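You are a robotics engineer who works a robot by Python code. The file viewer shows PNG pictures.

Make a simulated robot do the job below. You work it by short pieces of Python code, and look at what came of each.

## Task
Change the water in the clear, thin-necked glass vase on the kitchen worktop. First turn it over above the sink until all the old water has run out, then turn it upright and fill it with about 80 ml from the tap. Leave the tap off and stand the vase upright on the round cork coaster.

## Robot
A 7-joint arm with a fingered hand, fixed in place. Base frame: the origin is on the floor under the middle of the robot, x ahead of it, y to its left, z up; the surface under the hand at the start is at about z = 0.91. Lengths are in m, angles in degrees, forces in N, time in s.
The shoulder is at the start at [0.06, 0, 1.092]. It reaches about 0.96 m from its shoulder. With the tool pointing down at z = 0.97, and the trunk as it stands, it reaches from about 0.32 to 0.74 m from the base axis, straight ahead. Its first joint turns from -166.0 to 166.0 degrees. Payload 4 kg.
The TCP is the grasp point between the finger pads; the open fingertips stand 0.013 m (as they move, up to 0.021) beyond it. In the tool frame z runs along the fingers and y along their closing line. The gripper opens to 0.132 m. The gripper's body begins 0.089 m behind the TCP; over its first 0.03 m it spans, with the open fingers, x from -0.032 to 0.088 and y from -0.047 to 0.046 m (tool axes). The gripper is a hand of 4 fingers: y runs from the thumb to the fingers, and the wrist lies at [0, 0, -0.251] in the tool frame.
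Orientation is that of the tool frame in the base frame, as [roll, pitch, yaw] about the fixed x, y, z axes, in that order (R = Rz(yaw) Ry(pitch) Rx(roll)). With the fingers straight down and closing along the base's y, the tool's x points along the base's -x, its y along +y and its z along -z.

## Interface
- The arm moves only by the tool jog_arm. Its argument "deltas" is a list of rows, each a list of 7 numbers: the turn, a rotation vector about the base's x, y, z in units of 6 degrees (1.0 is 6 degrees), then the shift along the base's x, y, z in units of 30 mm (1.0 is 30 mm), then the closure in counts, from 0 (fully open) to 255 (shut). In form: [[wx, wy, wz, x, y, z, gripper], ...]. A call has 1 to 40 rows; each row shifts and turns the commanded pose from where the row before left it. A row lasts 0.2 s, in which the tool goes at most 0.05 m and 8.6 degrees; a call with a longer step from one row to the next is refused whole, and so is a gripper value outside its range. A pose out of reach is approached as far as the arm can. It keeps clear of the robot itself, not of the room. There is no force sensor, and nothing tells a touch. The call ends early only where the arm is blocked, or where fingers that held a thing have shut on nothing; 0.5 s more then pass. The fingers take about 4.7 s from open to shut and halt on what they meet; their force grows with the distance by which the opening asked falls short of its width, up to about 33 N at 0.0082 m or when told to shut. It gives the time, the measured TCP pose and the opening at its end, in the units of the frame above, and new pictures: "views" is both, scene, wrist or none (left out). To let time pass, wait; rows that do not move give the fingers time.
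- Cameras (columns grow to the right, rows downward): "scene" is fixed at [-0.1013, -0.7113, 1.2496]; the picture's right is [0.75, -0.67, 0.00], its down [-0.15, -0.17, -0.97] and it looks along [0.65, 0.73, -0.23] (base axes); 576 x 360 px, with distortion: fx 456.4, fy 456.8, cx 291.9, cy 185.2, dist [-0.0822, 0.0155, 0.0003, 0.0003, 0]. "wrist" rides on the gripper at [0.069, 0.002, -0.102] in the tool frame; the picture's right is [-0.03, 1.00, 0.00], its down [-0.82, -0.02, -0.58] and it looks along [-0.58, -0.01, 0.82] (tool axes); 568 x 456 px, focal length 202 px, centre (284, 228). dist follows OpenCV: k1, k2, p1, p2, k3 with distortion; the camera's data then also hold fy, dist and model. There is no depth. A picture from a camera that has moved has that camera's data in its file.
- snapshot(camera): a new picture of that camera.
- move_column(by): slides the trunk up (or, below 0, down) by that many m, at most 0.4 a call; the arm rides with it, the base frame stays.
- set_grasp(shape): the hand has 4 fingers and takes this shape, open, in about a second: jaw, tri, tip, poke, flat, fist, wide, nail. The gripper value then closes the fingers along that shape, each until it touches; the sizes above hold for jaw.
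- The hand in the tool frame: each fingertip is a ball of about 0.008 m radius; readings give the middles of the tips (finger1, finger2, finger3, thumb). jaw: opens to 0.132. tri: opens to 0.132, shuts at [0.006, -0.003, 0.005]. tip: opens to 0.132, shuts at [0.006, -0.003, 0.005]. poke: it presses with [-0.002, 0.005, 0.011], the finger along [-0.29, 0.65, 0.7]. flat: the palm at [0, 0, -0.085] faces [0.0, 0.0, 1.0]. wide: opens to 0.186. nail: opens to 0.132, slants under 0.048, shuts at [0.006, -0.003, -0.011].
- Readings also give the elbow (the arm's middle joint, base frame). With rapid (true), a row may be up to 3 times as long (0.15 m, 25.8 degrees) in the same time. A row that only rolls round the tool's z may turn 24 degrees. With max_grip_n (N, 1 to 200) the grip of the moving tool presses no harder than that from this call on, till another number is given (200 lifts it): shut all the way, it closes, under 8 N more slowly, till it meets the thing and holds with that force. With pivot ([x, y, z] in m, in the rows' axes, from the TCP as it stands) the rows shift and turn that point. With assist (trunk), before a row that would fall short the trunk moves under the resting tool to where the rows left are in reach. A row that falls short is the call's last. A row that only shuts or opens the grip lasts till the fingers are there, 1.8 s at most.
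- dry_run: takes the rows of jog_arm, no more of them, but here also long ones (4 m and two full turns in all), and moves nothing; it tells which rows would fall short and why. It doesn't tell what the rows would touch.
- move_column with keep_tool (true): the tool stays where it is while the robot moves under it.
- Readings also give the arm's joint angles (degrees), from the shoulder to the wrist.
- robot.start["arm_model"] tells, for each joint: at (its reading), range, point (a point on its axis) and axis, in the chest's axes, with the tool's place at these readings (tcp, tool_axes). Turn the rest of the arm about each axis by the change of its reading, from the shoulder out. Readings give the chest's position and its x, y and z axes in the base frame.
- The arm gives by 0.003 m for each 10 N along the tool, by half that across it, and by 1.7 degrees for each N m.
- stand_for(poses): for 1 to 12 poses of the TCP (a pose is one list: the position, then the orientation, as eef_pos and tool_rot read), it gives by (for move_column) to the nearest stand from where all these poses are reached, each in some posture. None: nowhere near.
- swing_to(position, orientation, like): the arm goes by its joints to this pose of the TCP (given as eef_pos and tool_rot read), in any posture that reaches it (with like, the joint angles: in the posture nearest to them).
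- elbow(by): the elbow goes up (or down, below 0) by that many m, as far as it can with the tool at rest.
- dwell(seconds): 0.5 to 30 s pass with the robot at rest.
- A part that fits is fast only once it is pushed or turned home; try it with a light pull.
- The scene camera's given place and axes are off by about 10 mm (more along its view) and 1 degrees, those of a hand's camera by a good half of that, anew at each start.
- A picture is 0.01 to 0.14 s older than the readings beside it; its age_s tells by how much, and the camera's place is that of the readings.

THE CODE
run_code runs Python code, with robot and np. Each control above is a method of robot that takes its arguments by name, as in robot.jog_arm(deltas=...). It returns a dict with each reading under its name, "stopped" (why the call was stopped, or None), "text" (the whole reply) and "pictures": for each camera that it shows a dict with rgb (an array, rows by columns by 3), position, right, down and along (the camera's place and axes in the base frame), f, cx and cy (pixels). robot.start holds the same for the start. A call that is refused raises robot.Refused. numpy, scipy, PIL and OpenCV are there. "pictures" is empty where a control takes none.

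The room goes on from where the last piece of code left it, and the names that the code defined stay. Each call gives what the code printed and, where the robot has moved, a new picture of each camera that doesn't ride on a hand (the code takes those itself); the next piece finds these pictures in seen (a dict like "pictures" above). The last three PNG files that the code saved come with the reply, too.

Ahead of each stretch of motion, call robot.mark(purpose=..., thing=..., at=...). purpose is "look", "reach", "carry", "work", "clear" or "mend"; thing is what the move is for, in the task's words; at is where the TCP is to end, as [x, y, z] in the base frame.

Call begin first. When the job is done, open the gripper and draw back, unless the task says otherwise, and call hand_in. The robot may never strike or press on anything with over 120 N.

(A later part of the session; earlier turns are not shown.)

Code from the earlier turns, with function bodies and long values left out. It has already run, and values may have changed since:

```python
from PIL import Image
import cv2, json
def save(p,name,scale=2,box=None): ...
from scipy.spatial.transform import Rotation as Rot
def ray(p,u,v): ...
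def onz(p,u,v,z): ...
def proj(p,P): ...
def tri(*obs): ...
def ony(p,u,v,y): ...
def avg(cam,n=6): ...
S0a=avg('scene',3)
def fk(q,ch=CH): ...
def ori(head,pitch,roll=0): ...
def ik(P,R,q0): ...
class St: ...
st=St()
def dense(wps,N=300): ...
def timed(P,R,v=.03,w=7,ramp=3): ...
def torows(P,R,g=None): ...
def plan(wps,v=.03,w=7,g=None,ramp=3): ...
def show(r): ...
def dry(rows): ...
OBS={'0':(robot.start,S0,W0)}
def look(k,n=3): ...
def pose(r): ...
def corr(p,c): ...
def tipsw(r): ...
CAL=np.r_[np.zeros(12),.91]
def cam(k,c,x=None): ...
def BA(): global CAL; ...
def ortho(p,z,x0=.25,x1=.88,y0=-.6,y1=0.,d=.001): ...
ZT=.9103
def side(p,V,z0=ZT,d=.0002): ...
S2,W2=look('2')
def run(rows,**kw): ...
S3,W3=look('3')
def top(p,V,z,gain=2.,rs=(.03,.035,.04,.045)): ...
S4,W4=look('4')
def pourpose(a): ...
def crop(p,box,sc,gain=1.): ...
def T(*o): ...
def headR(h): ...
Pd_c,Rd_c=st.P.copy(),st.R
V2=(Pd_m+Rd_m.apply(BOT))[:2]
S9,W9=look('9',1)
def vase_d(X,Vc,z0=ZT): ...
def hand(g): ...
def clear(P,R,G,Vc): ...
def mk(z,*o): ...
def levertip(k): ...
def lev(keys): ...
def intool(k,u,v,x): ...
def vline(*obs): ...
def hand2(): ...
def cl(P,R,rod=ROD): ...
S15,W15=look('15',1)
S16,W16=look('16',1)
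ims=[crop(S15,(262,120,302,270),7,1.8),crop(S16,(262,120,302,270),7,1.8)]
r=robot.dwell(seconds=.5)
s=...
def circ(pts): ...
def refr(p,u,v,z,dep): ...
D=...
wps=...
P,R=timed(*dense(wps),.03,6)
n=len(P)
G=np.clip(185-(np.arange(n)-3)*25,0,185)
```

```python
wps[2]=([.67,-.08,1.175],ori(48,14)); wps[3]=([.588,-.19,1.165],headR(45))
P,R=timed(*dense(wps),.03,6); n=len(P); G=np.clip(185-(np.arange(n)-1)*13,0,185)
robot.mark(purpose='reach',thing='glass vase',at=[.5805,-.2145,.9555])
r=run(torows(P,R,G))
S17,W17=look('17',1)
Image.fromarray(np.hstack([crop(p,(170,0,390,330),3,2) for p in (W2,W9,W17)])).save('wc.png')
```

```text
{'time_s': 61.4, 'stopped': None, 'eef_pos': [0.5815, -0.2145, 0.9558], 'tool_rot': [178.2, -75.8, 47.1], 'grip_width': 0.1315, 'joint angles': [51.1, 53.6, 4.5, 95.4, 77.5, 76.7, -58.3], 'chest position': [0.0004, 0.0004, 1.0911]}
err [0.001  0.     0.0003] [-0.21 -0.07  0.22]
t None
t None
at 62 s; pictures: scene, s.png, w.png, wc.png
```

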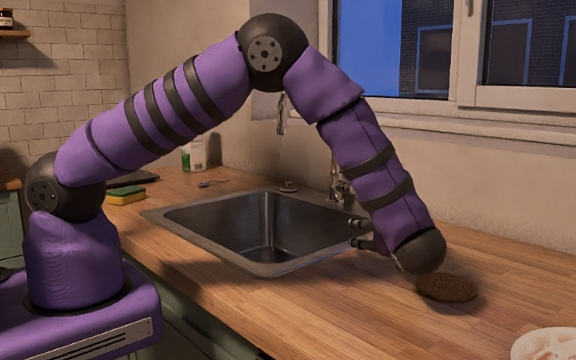

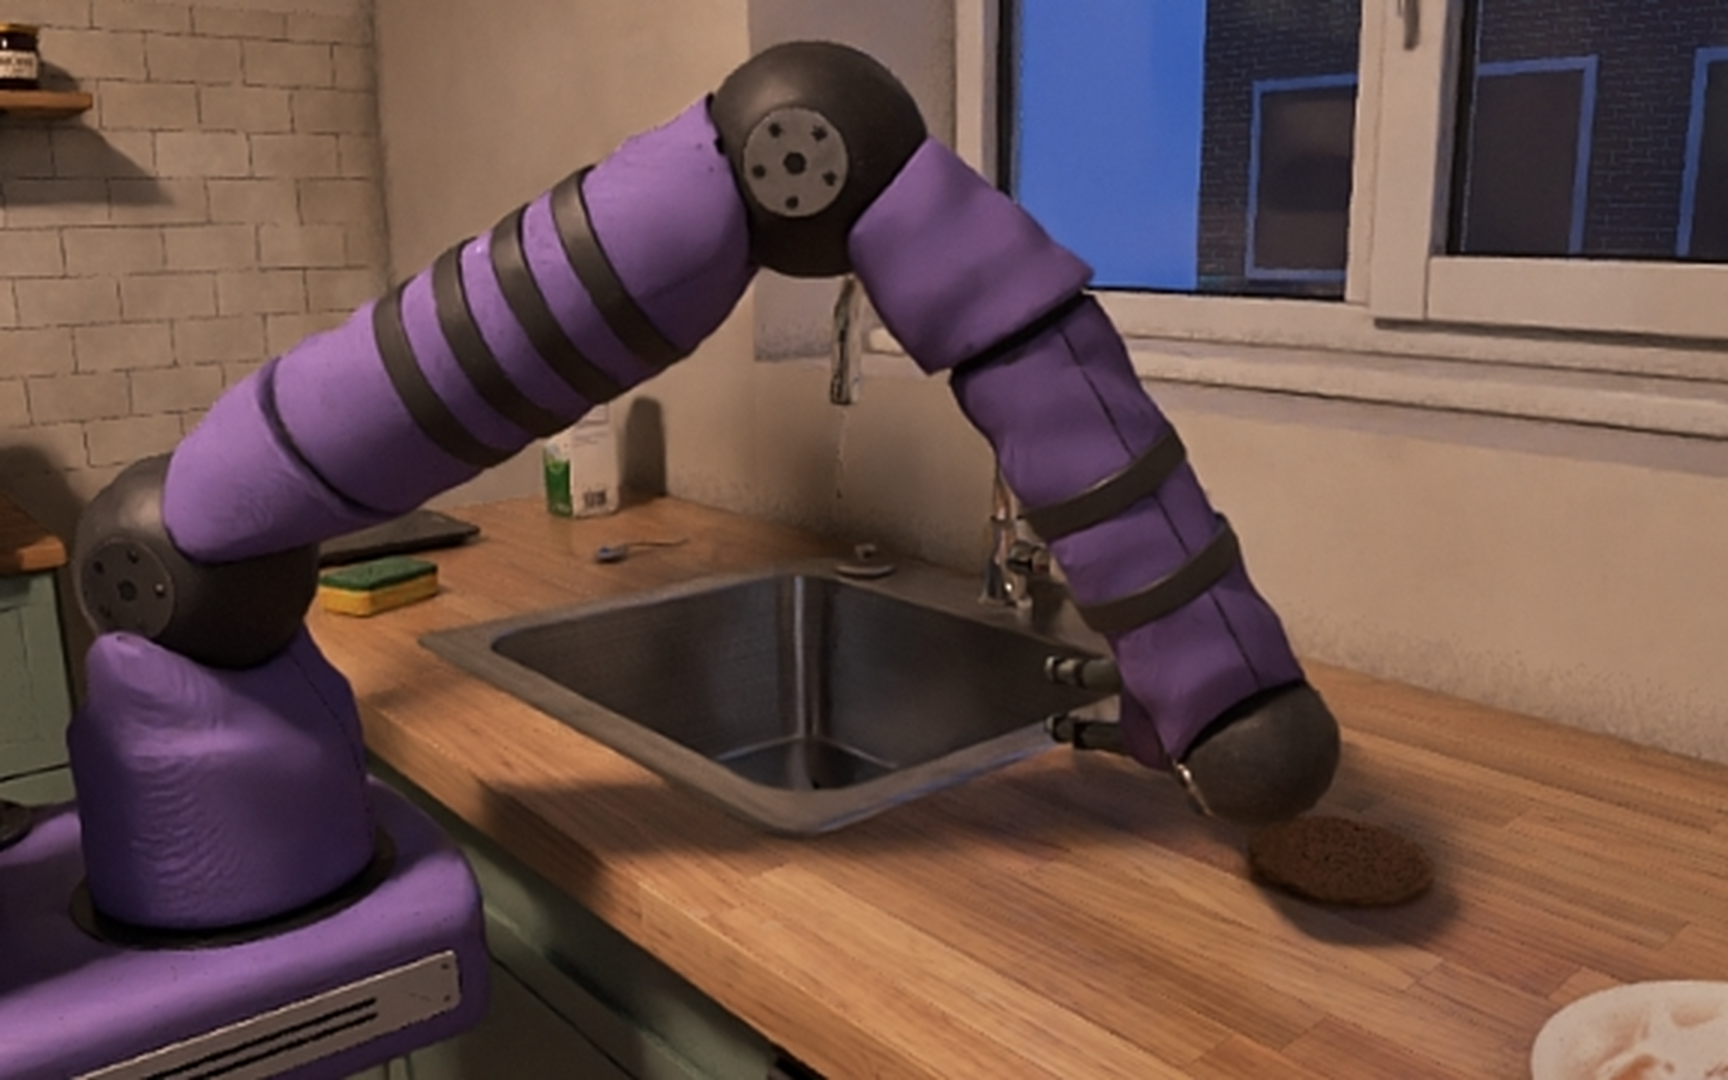

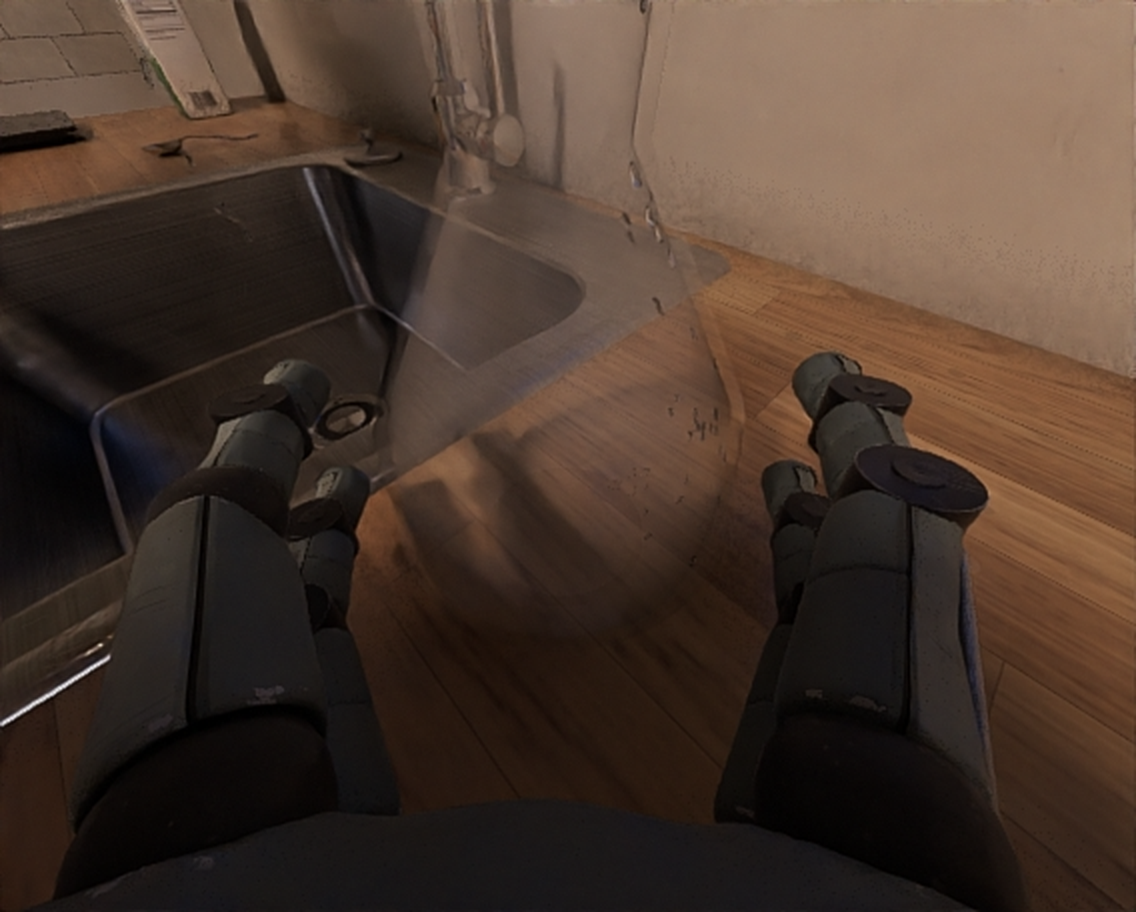

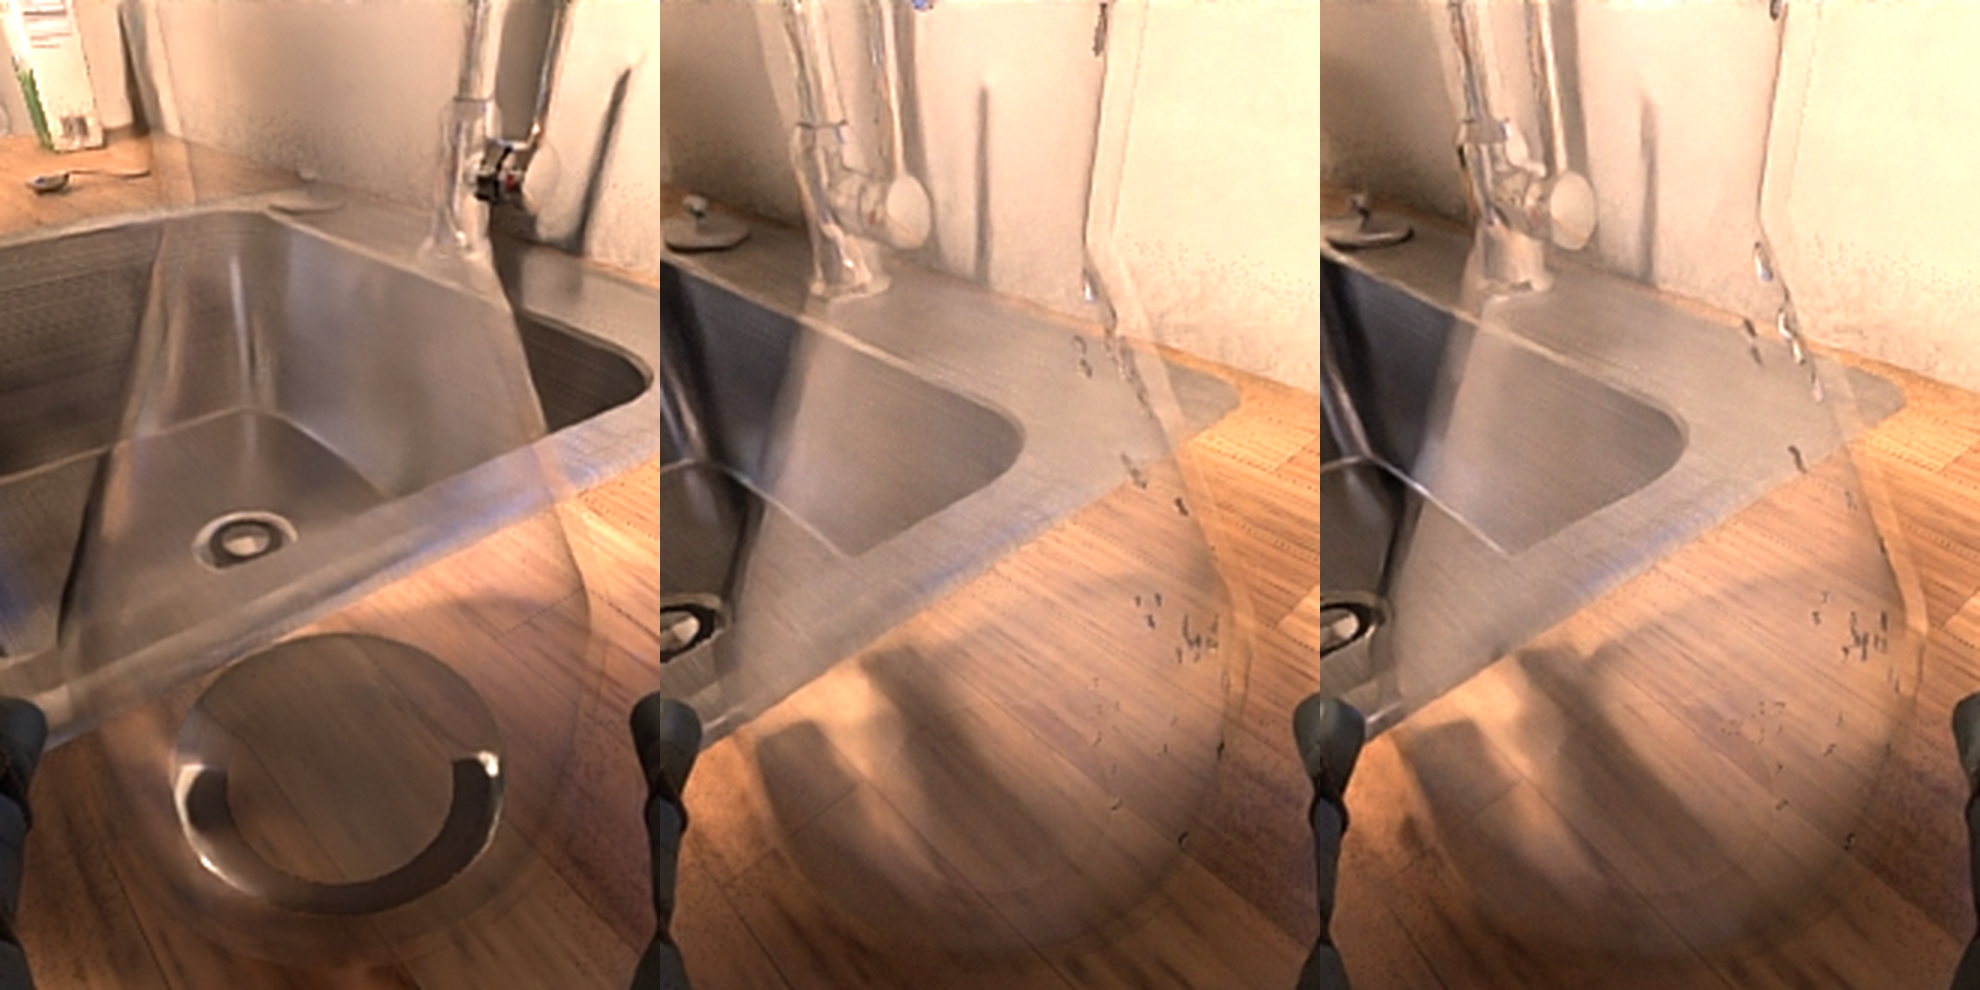

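```python
r=run([[0,0,0,0,0,0,255]],max_grip_n=22); print(r['fingertips'])
assert .08<r['grip_width']<.095
OBS['18']=(r,S17,avg('wrist',1)); W18=OBS['18'][2]
Pg2,Rg2=pose(r); Pg2c,Rg2c=st.P.copy(),st.R
UP=Rg2.inv().apply([0,0,1]); BOT=Rg2.inv().apply(np.r_[.5832,-.2138,ZT]-Pg2); MOUTH=BOT+.182*UP; print(BOT)
def hR(h): return Rot.from_euler('z',h-45,degrees=True)*Rg2
OUT=np.array([.5845,.120,1.090]); Rf=hR(75); Pf=OUT-Rf.apply(MOUTH); hd=np.array([np.cos(np.radians(75)),np.sin(np.radians(75)),0]); Pw=Pf-.075*hd
robot.mark(purpose='carry',thing='glass vase, to the tap',at=[float(x) for x in Pf])
r=run(plan([([.579,-.203,.982],hR(46)),([.562,-.08,.985],hR(62)),(Pw,Rf)],v=.026,w=5))
S19,W19=look('19',3)
Image.fromarray(crop(S19,(235,110,335,250),8,1.6)).save('sc.png')
```

```text
{'time_s': 68.7, 'stopped': None, 'eef_pos': [0.5814, -0.2146, 0.9557], 'tool_rot': [178.4, -75.7, 47.0], 'grip_width': 0.0885, 'joint angles': [51.1, 53.6, 4.5, 95.5, 77.5, 76.7, -58.3], 'chest position': [0.0005, 0.0004, 1.0911]}
err [ 0.0009 -0.0001  0.0002] [-0.25  0.03  0.32]
[[0.0178, 0.05, 0.0053], [-0.0175, 0.0539, 0.0065], [-0.0178, -0.0541, 0.0046], [0.0184, -0.0491, 0.0045]]
t None
[-0.0435  0.0004  0.013 ]
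{'time_s': 72.2, 'stopped': None, 'eef_pos': [0.5639, 0.0458, 0.9544], 'tool_rot': [178.5, -75.9, 76.8], 'grip_width': 0.0878, 'joint angles': [33.7, 51.1, 13.9, 104.8, 69.6, 72.0, -62.5], 'chest position': [0.0004, 0.0004, 1.0911]}
err [-0.     -0.0002  0.001 ] [ 0.2  -0.02 -0.1 ]
t None
t None
at 73 s; pictures: scene, s.png, w.png, sc.png
```

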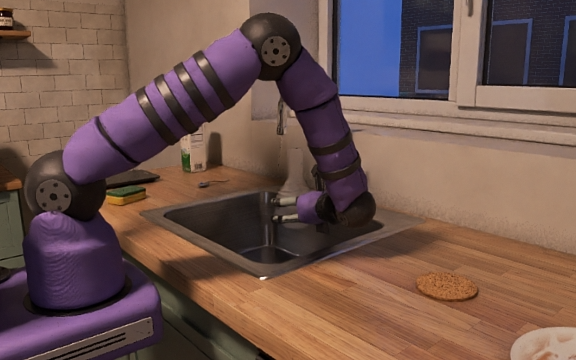

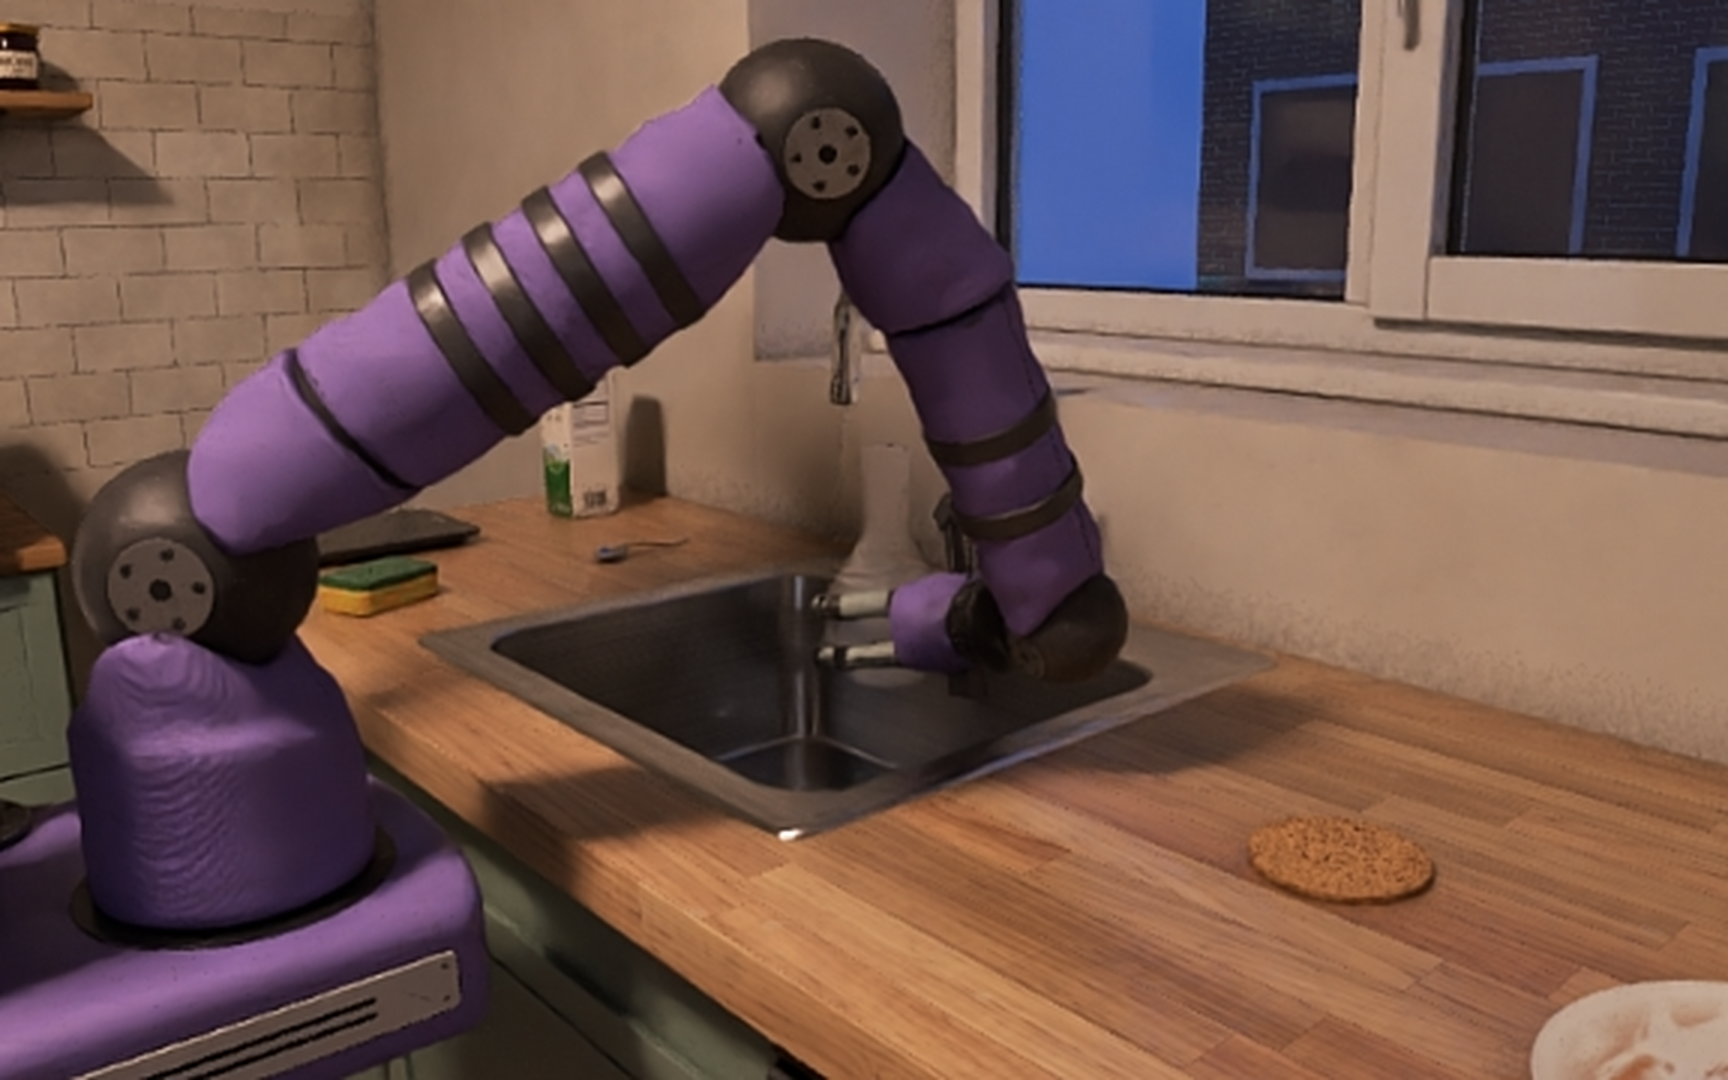

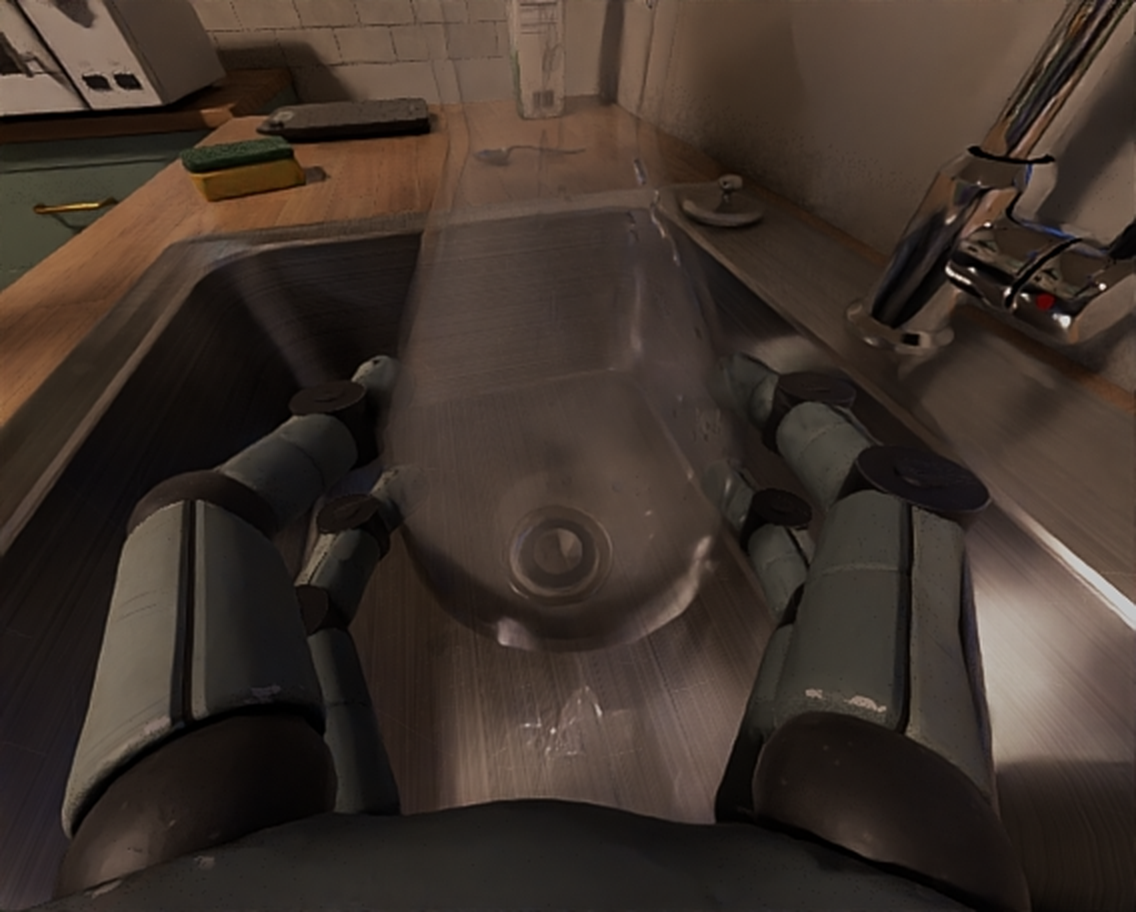

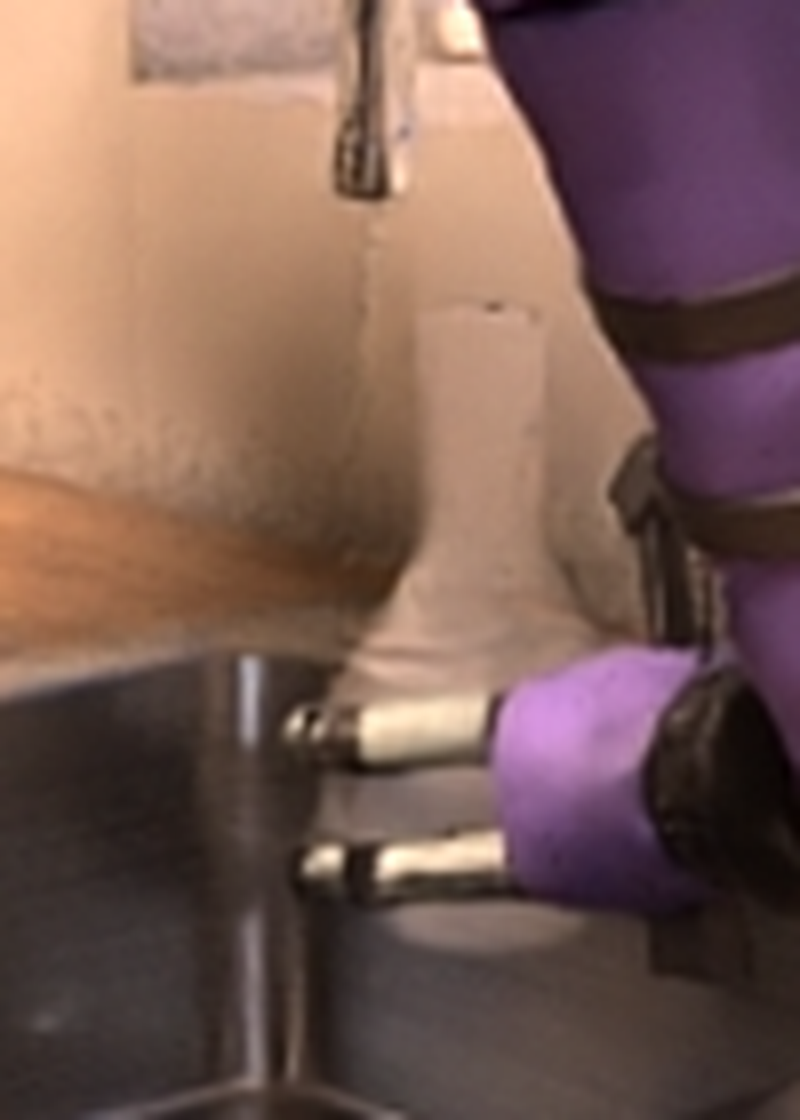

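```python
Pm,Rm=pose(st.last); c=cam('19','s')
print('mouth pred',proj(c,Pm+Rm.apply(MOUTH))+.4,'obs 295.25,149.1; target',proj(c,OUT)+.4,'stream obs 281.1')
print([ony(cam('17','w'),u/2-.4,v/2-.4,.12) for u,v in ((186,155),(225,213),(250,238))])
print([ony(c,235+u/8-.4,110+v/8-.4,.12) for u,v in ((374,200),(369,290),(357,410),(345,530))])
print((proj(cam('19','w'),[[.583,.12,1.04],[.579,.12,.95],[.574,.12,.85],[.57,.12,.755]])+.4)*2)
Image.fromarray(np.hstack([crop(p,(170,0,390,330),3,2) for p in (W17,W18,W19)])).save('wc.png')
```

```text
mouth pred [[294.7297 149.0966]] obs 295.25,149.1; target [[280.5377 145.2108]] stream obs 281.1
[array([0.5768, 0.12  , 0.9809]), array([0.5789, 0.12  , 0.947 ]), array([0.5848, 0.12  , 0.9288])]
[array([0.5886, 0.12  , 1.1143]), array([0.5863, 0.12  , 1.0872]), array([0.581 , 0.12  , 1.0512]), array([0.5757, 0.12  , 1.0148])]
[[546.4248  22.9197]
 [549.9943 328.7925]
 [550.8083 473.7185]
 [552.1456 548.1781]]
at 73 s; pictures: wc.png
```

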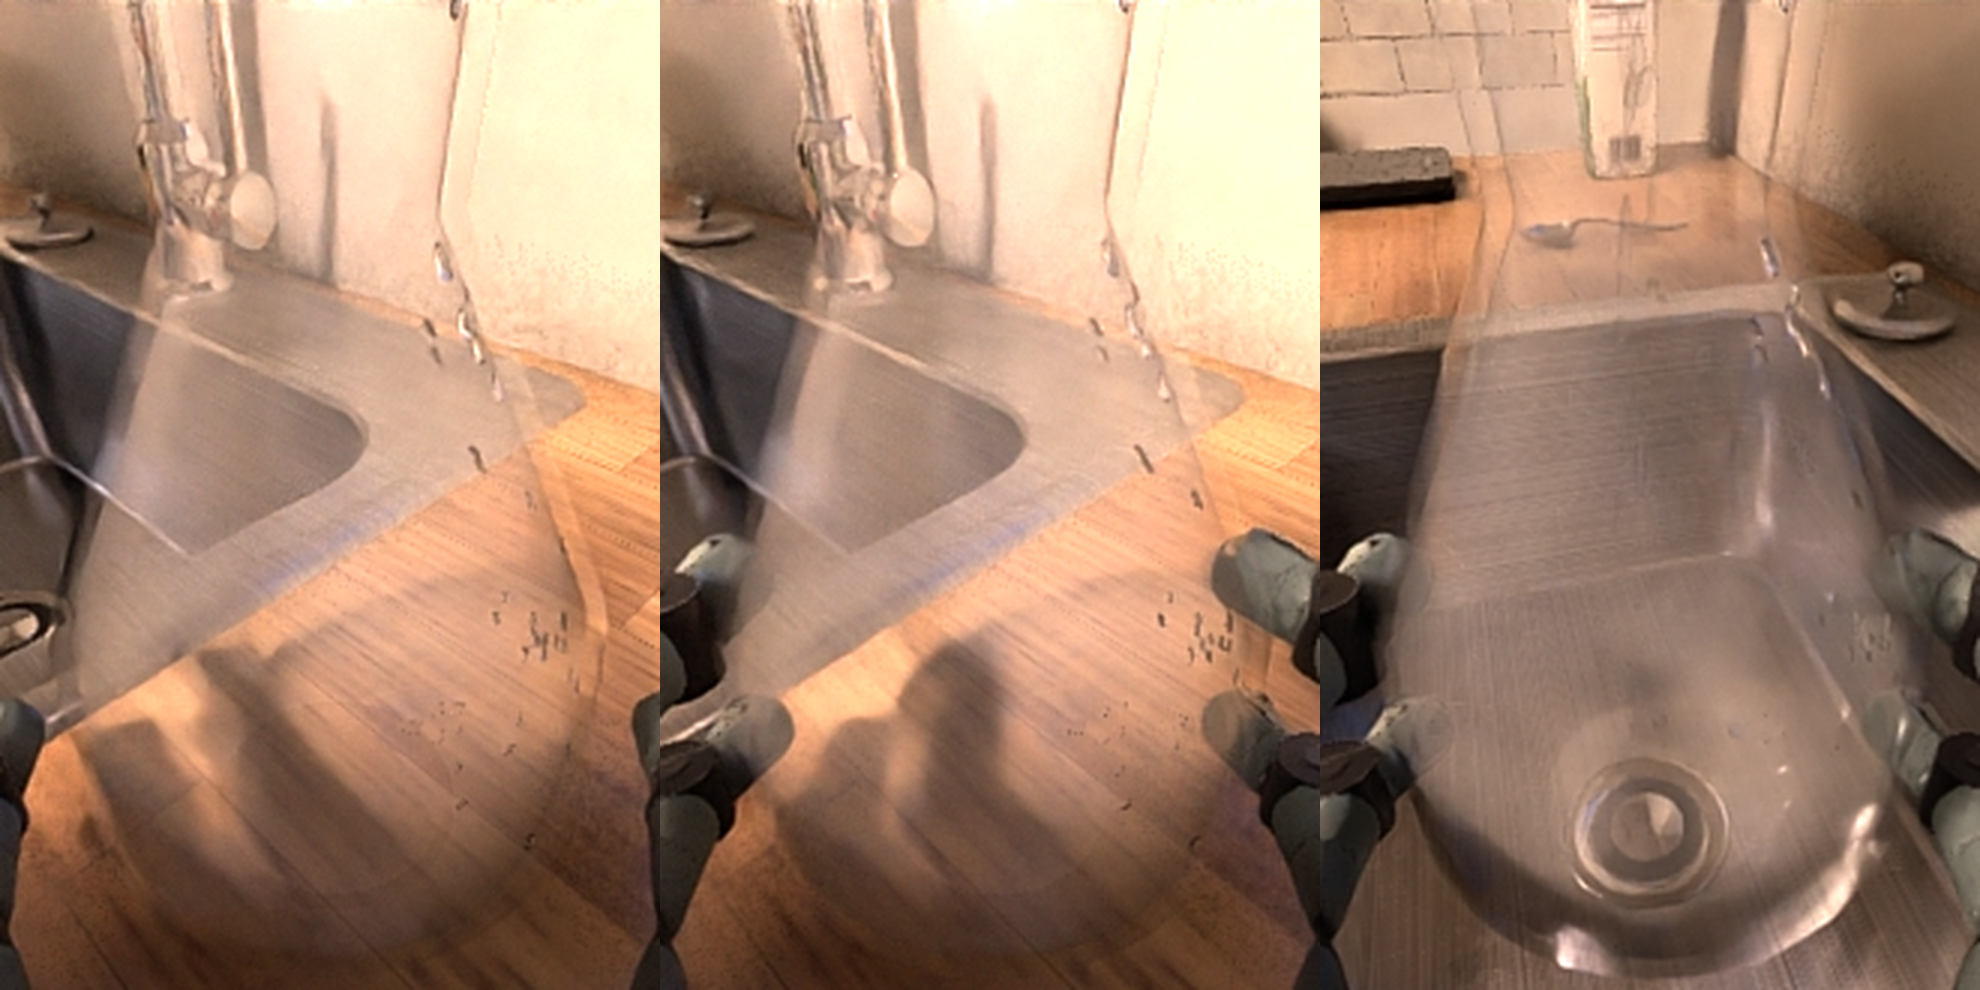

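```python
robot.mark(purpose='work',thing='glass vase: fill under the tap',at=[float(x) for x in Pf])
def line(P1,fr=(.2,.35,.3,.15)): return torows([st.P+(P1-st.P)*c for c in np.cumsum(fr)],[st.R]*len(fr))
r1=run(line(Pf),views='both')
r2=run([[0,0,0,0,0,0,255]]*10,views='both')
r3=run(line(Pw,(.15,.3,.35,.2)))
S20,W20=look('20',3)
Image.fromarray(np.hstack([crop(p['pictures']['scene'],(245,110,325,250),7,1.6) for p in (r1,r2)])).save('s.png')
Image.fromarray(np.hstack([crop(p,(170,0,390,330),3,2) for p in (r1['pictures']['wrist'],r2['pictures']['wrist'],W20)])).save('wc.png')
```

```text
{'time_s': 74.3, 'stopped': None, 'eef_pos': [0.5833, 0.1222, 0.9533], 'tool_rot': [178.6, -75.8, 76.7], 'grip_width': 0.0878, 'joint angles': [26.8, 51.2, 16.7, 106.1, 76.9, 66.0, -63.6], 'chest position': [0.0005, 0.0005, 1.0914]}
err [-0.      0.0038 -0.0001] [ 0.11  0.03 -0.11]
{'time_s': 76.9, 'stopped': None, 'eef_pos': [0.5833, 0.1218, 0.9533], 'tool_rot': [178.6, -75.8, 76.7], 'grip_width': 0.0877, 'joint angles': [26.8, 51.1, 16.7, 106.1, 76.9, 66.0, -63.6], 'chest position': [0.0005, 0.0005, 1.0914]}
err [-0.      0.0034 -0.0001] [ 0.11  0.03 -0.11]
{'time_s': 78.3, 'stopped': None, 'eef_pos': [0.5652, 0.0473, 0.9535], 'tool_rot': [178.6, -75.8, 76.7], 'grip_width': 0.0877, 'joint angles': [33.1, 51.0, 13.1, 104.8, 70.0, 72.5, -62.7], 'chest position': [0.0006, 0.0006, 1.0914]}
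err [0.0013 0.0013 0.0001] [ 0.11  0.03 -0.11]
t None
t None
at 79 s; pictures: scene, w.png, s.png, wc.png
```

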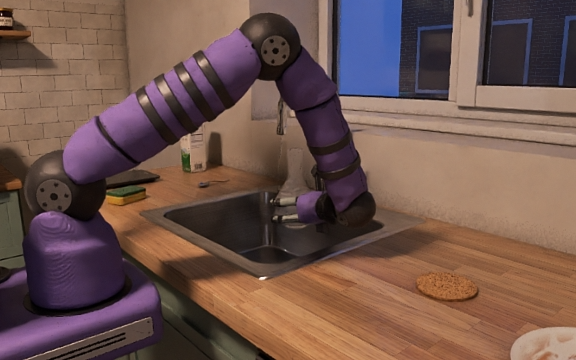

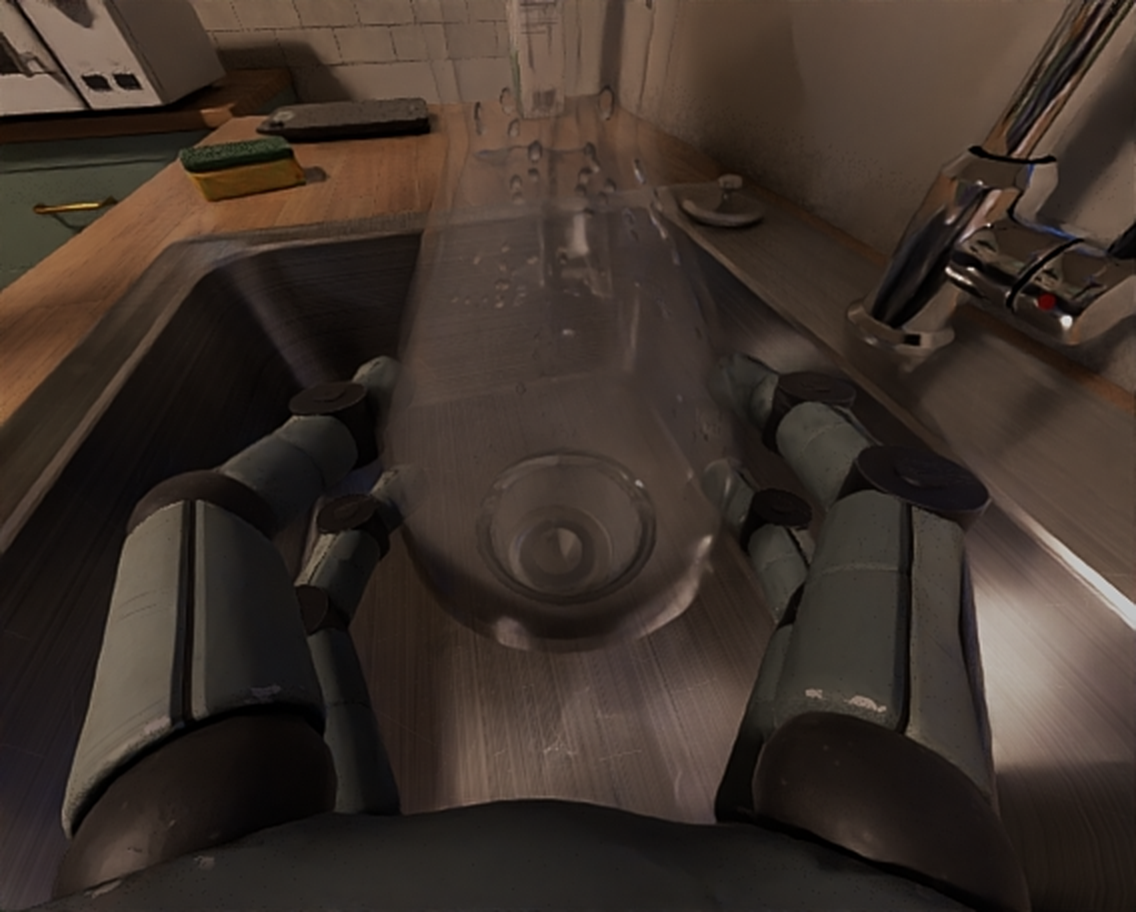

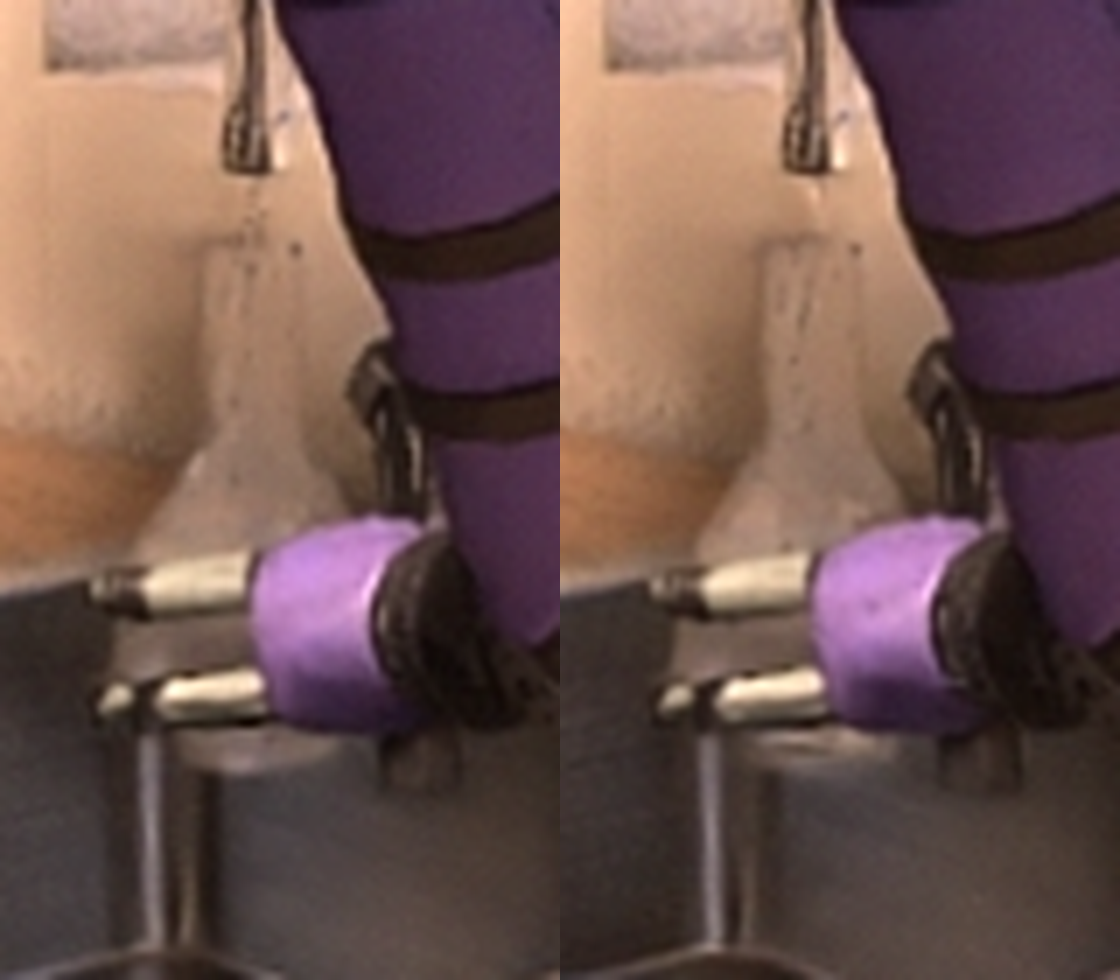

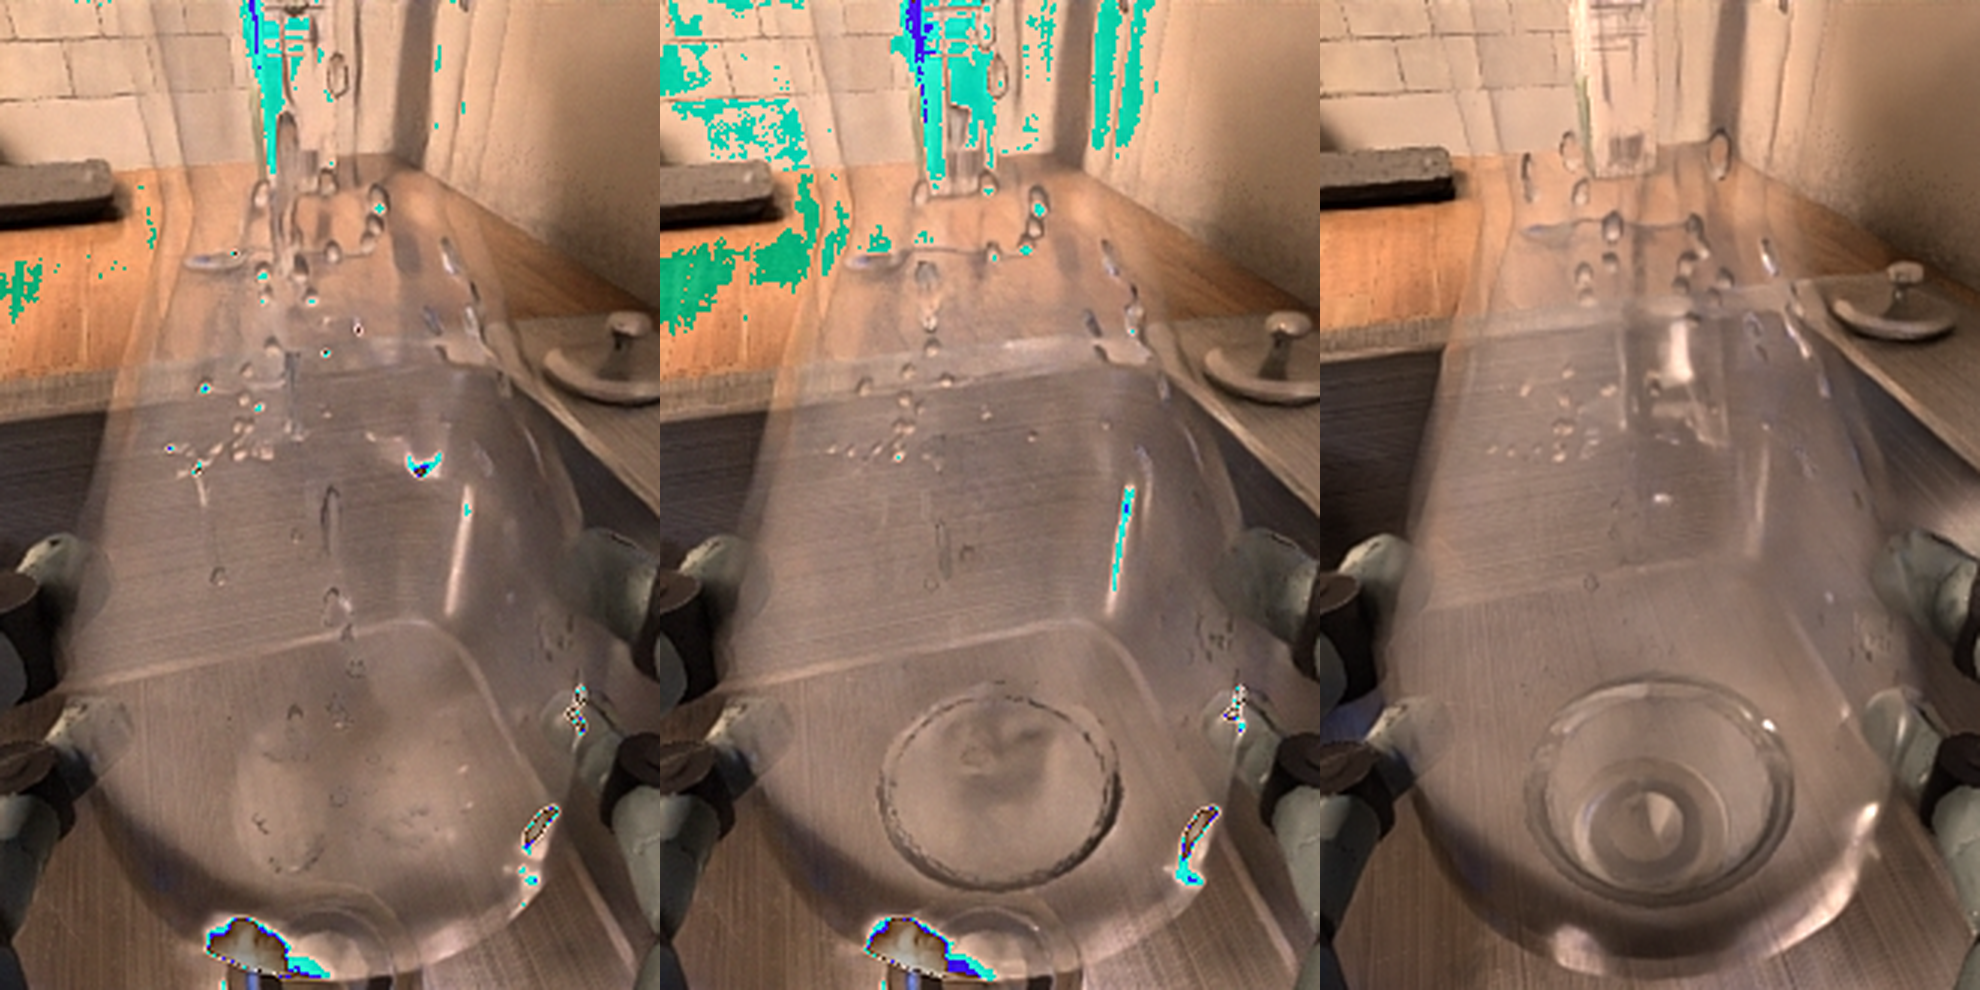

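```python
def crop(p,box,sc,gain=1.): return np.array(Image.fromarray(np.clip(p['rgb'].astype(float)*gain,0,255).astype(np.uint8)).crop(box).resize(((box[2]-box[0])*sc,(box[3]-box[1])*sc),Image.LANCZOS))
hh=np.linspace(.0042,.05,400); rin=np.interp(hh,[.0042,.0195,.026,.036,.07],[.0283,.0392,.043,.0455,.041]); vol=np.r_[0,np.cumsum(np.pi*rin[1:]**2*np.diff(hh))]*1e6
def level(p,r,vols=(20,40,60,80,100),box=(210,190,360,320),sc=6,bot=None,gain=2.2):
    P,R=pose(r); b=P+R.apply(BOT) if bot is None else bot; c=corr(p,CAL[6:12] if p['f']<300 else CAL[:6]); im=crop(p,box,sc,gain)
    for v in vols:
        h=np.interp(v,vol,hh); rr=np.interp(h,hh,rin); a=np.radians(np.arange(0,360,15))
        for u,w_ in proj(c,b+np.c_[rr*np.cos(a),rr*np.sin(a),np.full(len(a),h)])+.4:
            cv2.circle(im,(int((u-box[0])*sc),int((w_-box[1])*sc)),2,(255,0,0) if v==80 else (0,255,0),-1)
    return im
Image.fromarray(np.vstack([np.hstack([level(W4,OBS['4'][0],(0,55,80)),level(W18,OBS['18'][0],(0,))]),np.hstack([level(r2['pictures']['wrist'],r2,(0,10,20)),level(W20,r3,(0,10,20,30))])])).save('l.png')
print(np.interp([20,55,80,100],vol,hh))
```

```text
[0.0109 0.0194 0.0243 0.0277]
at 79 s; pictures: l.png
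```

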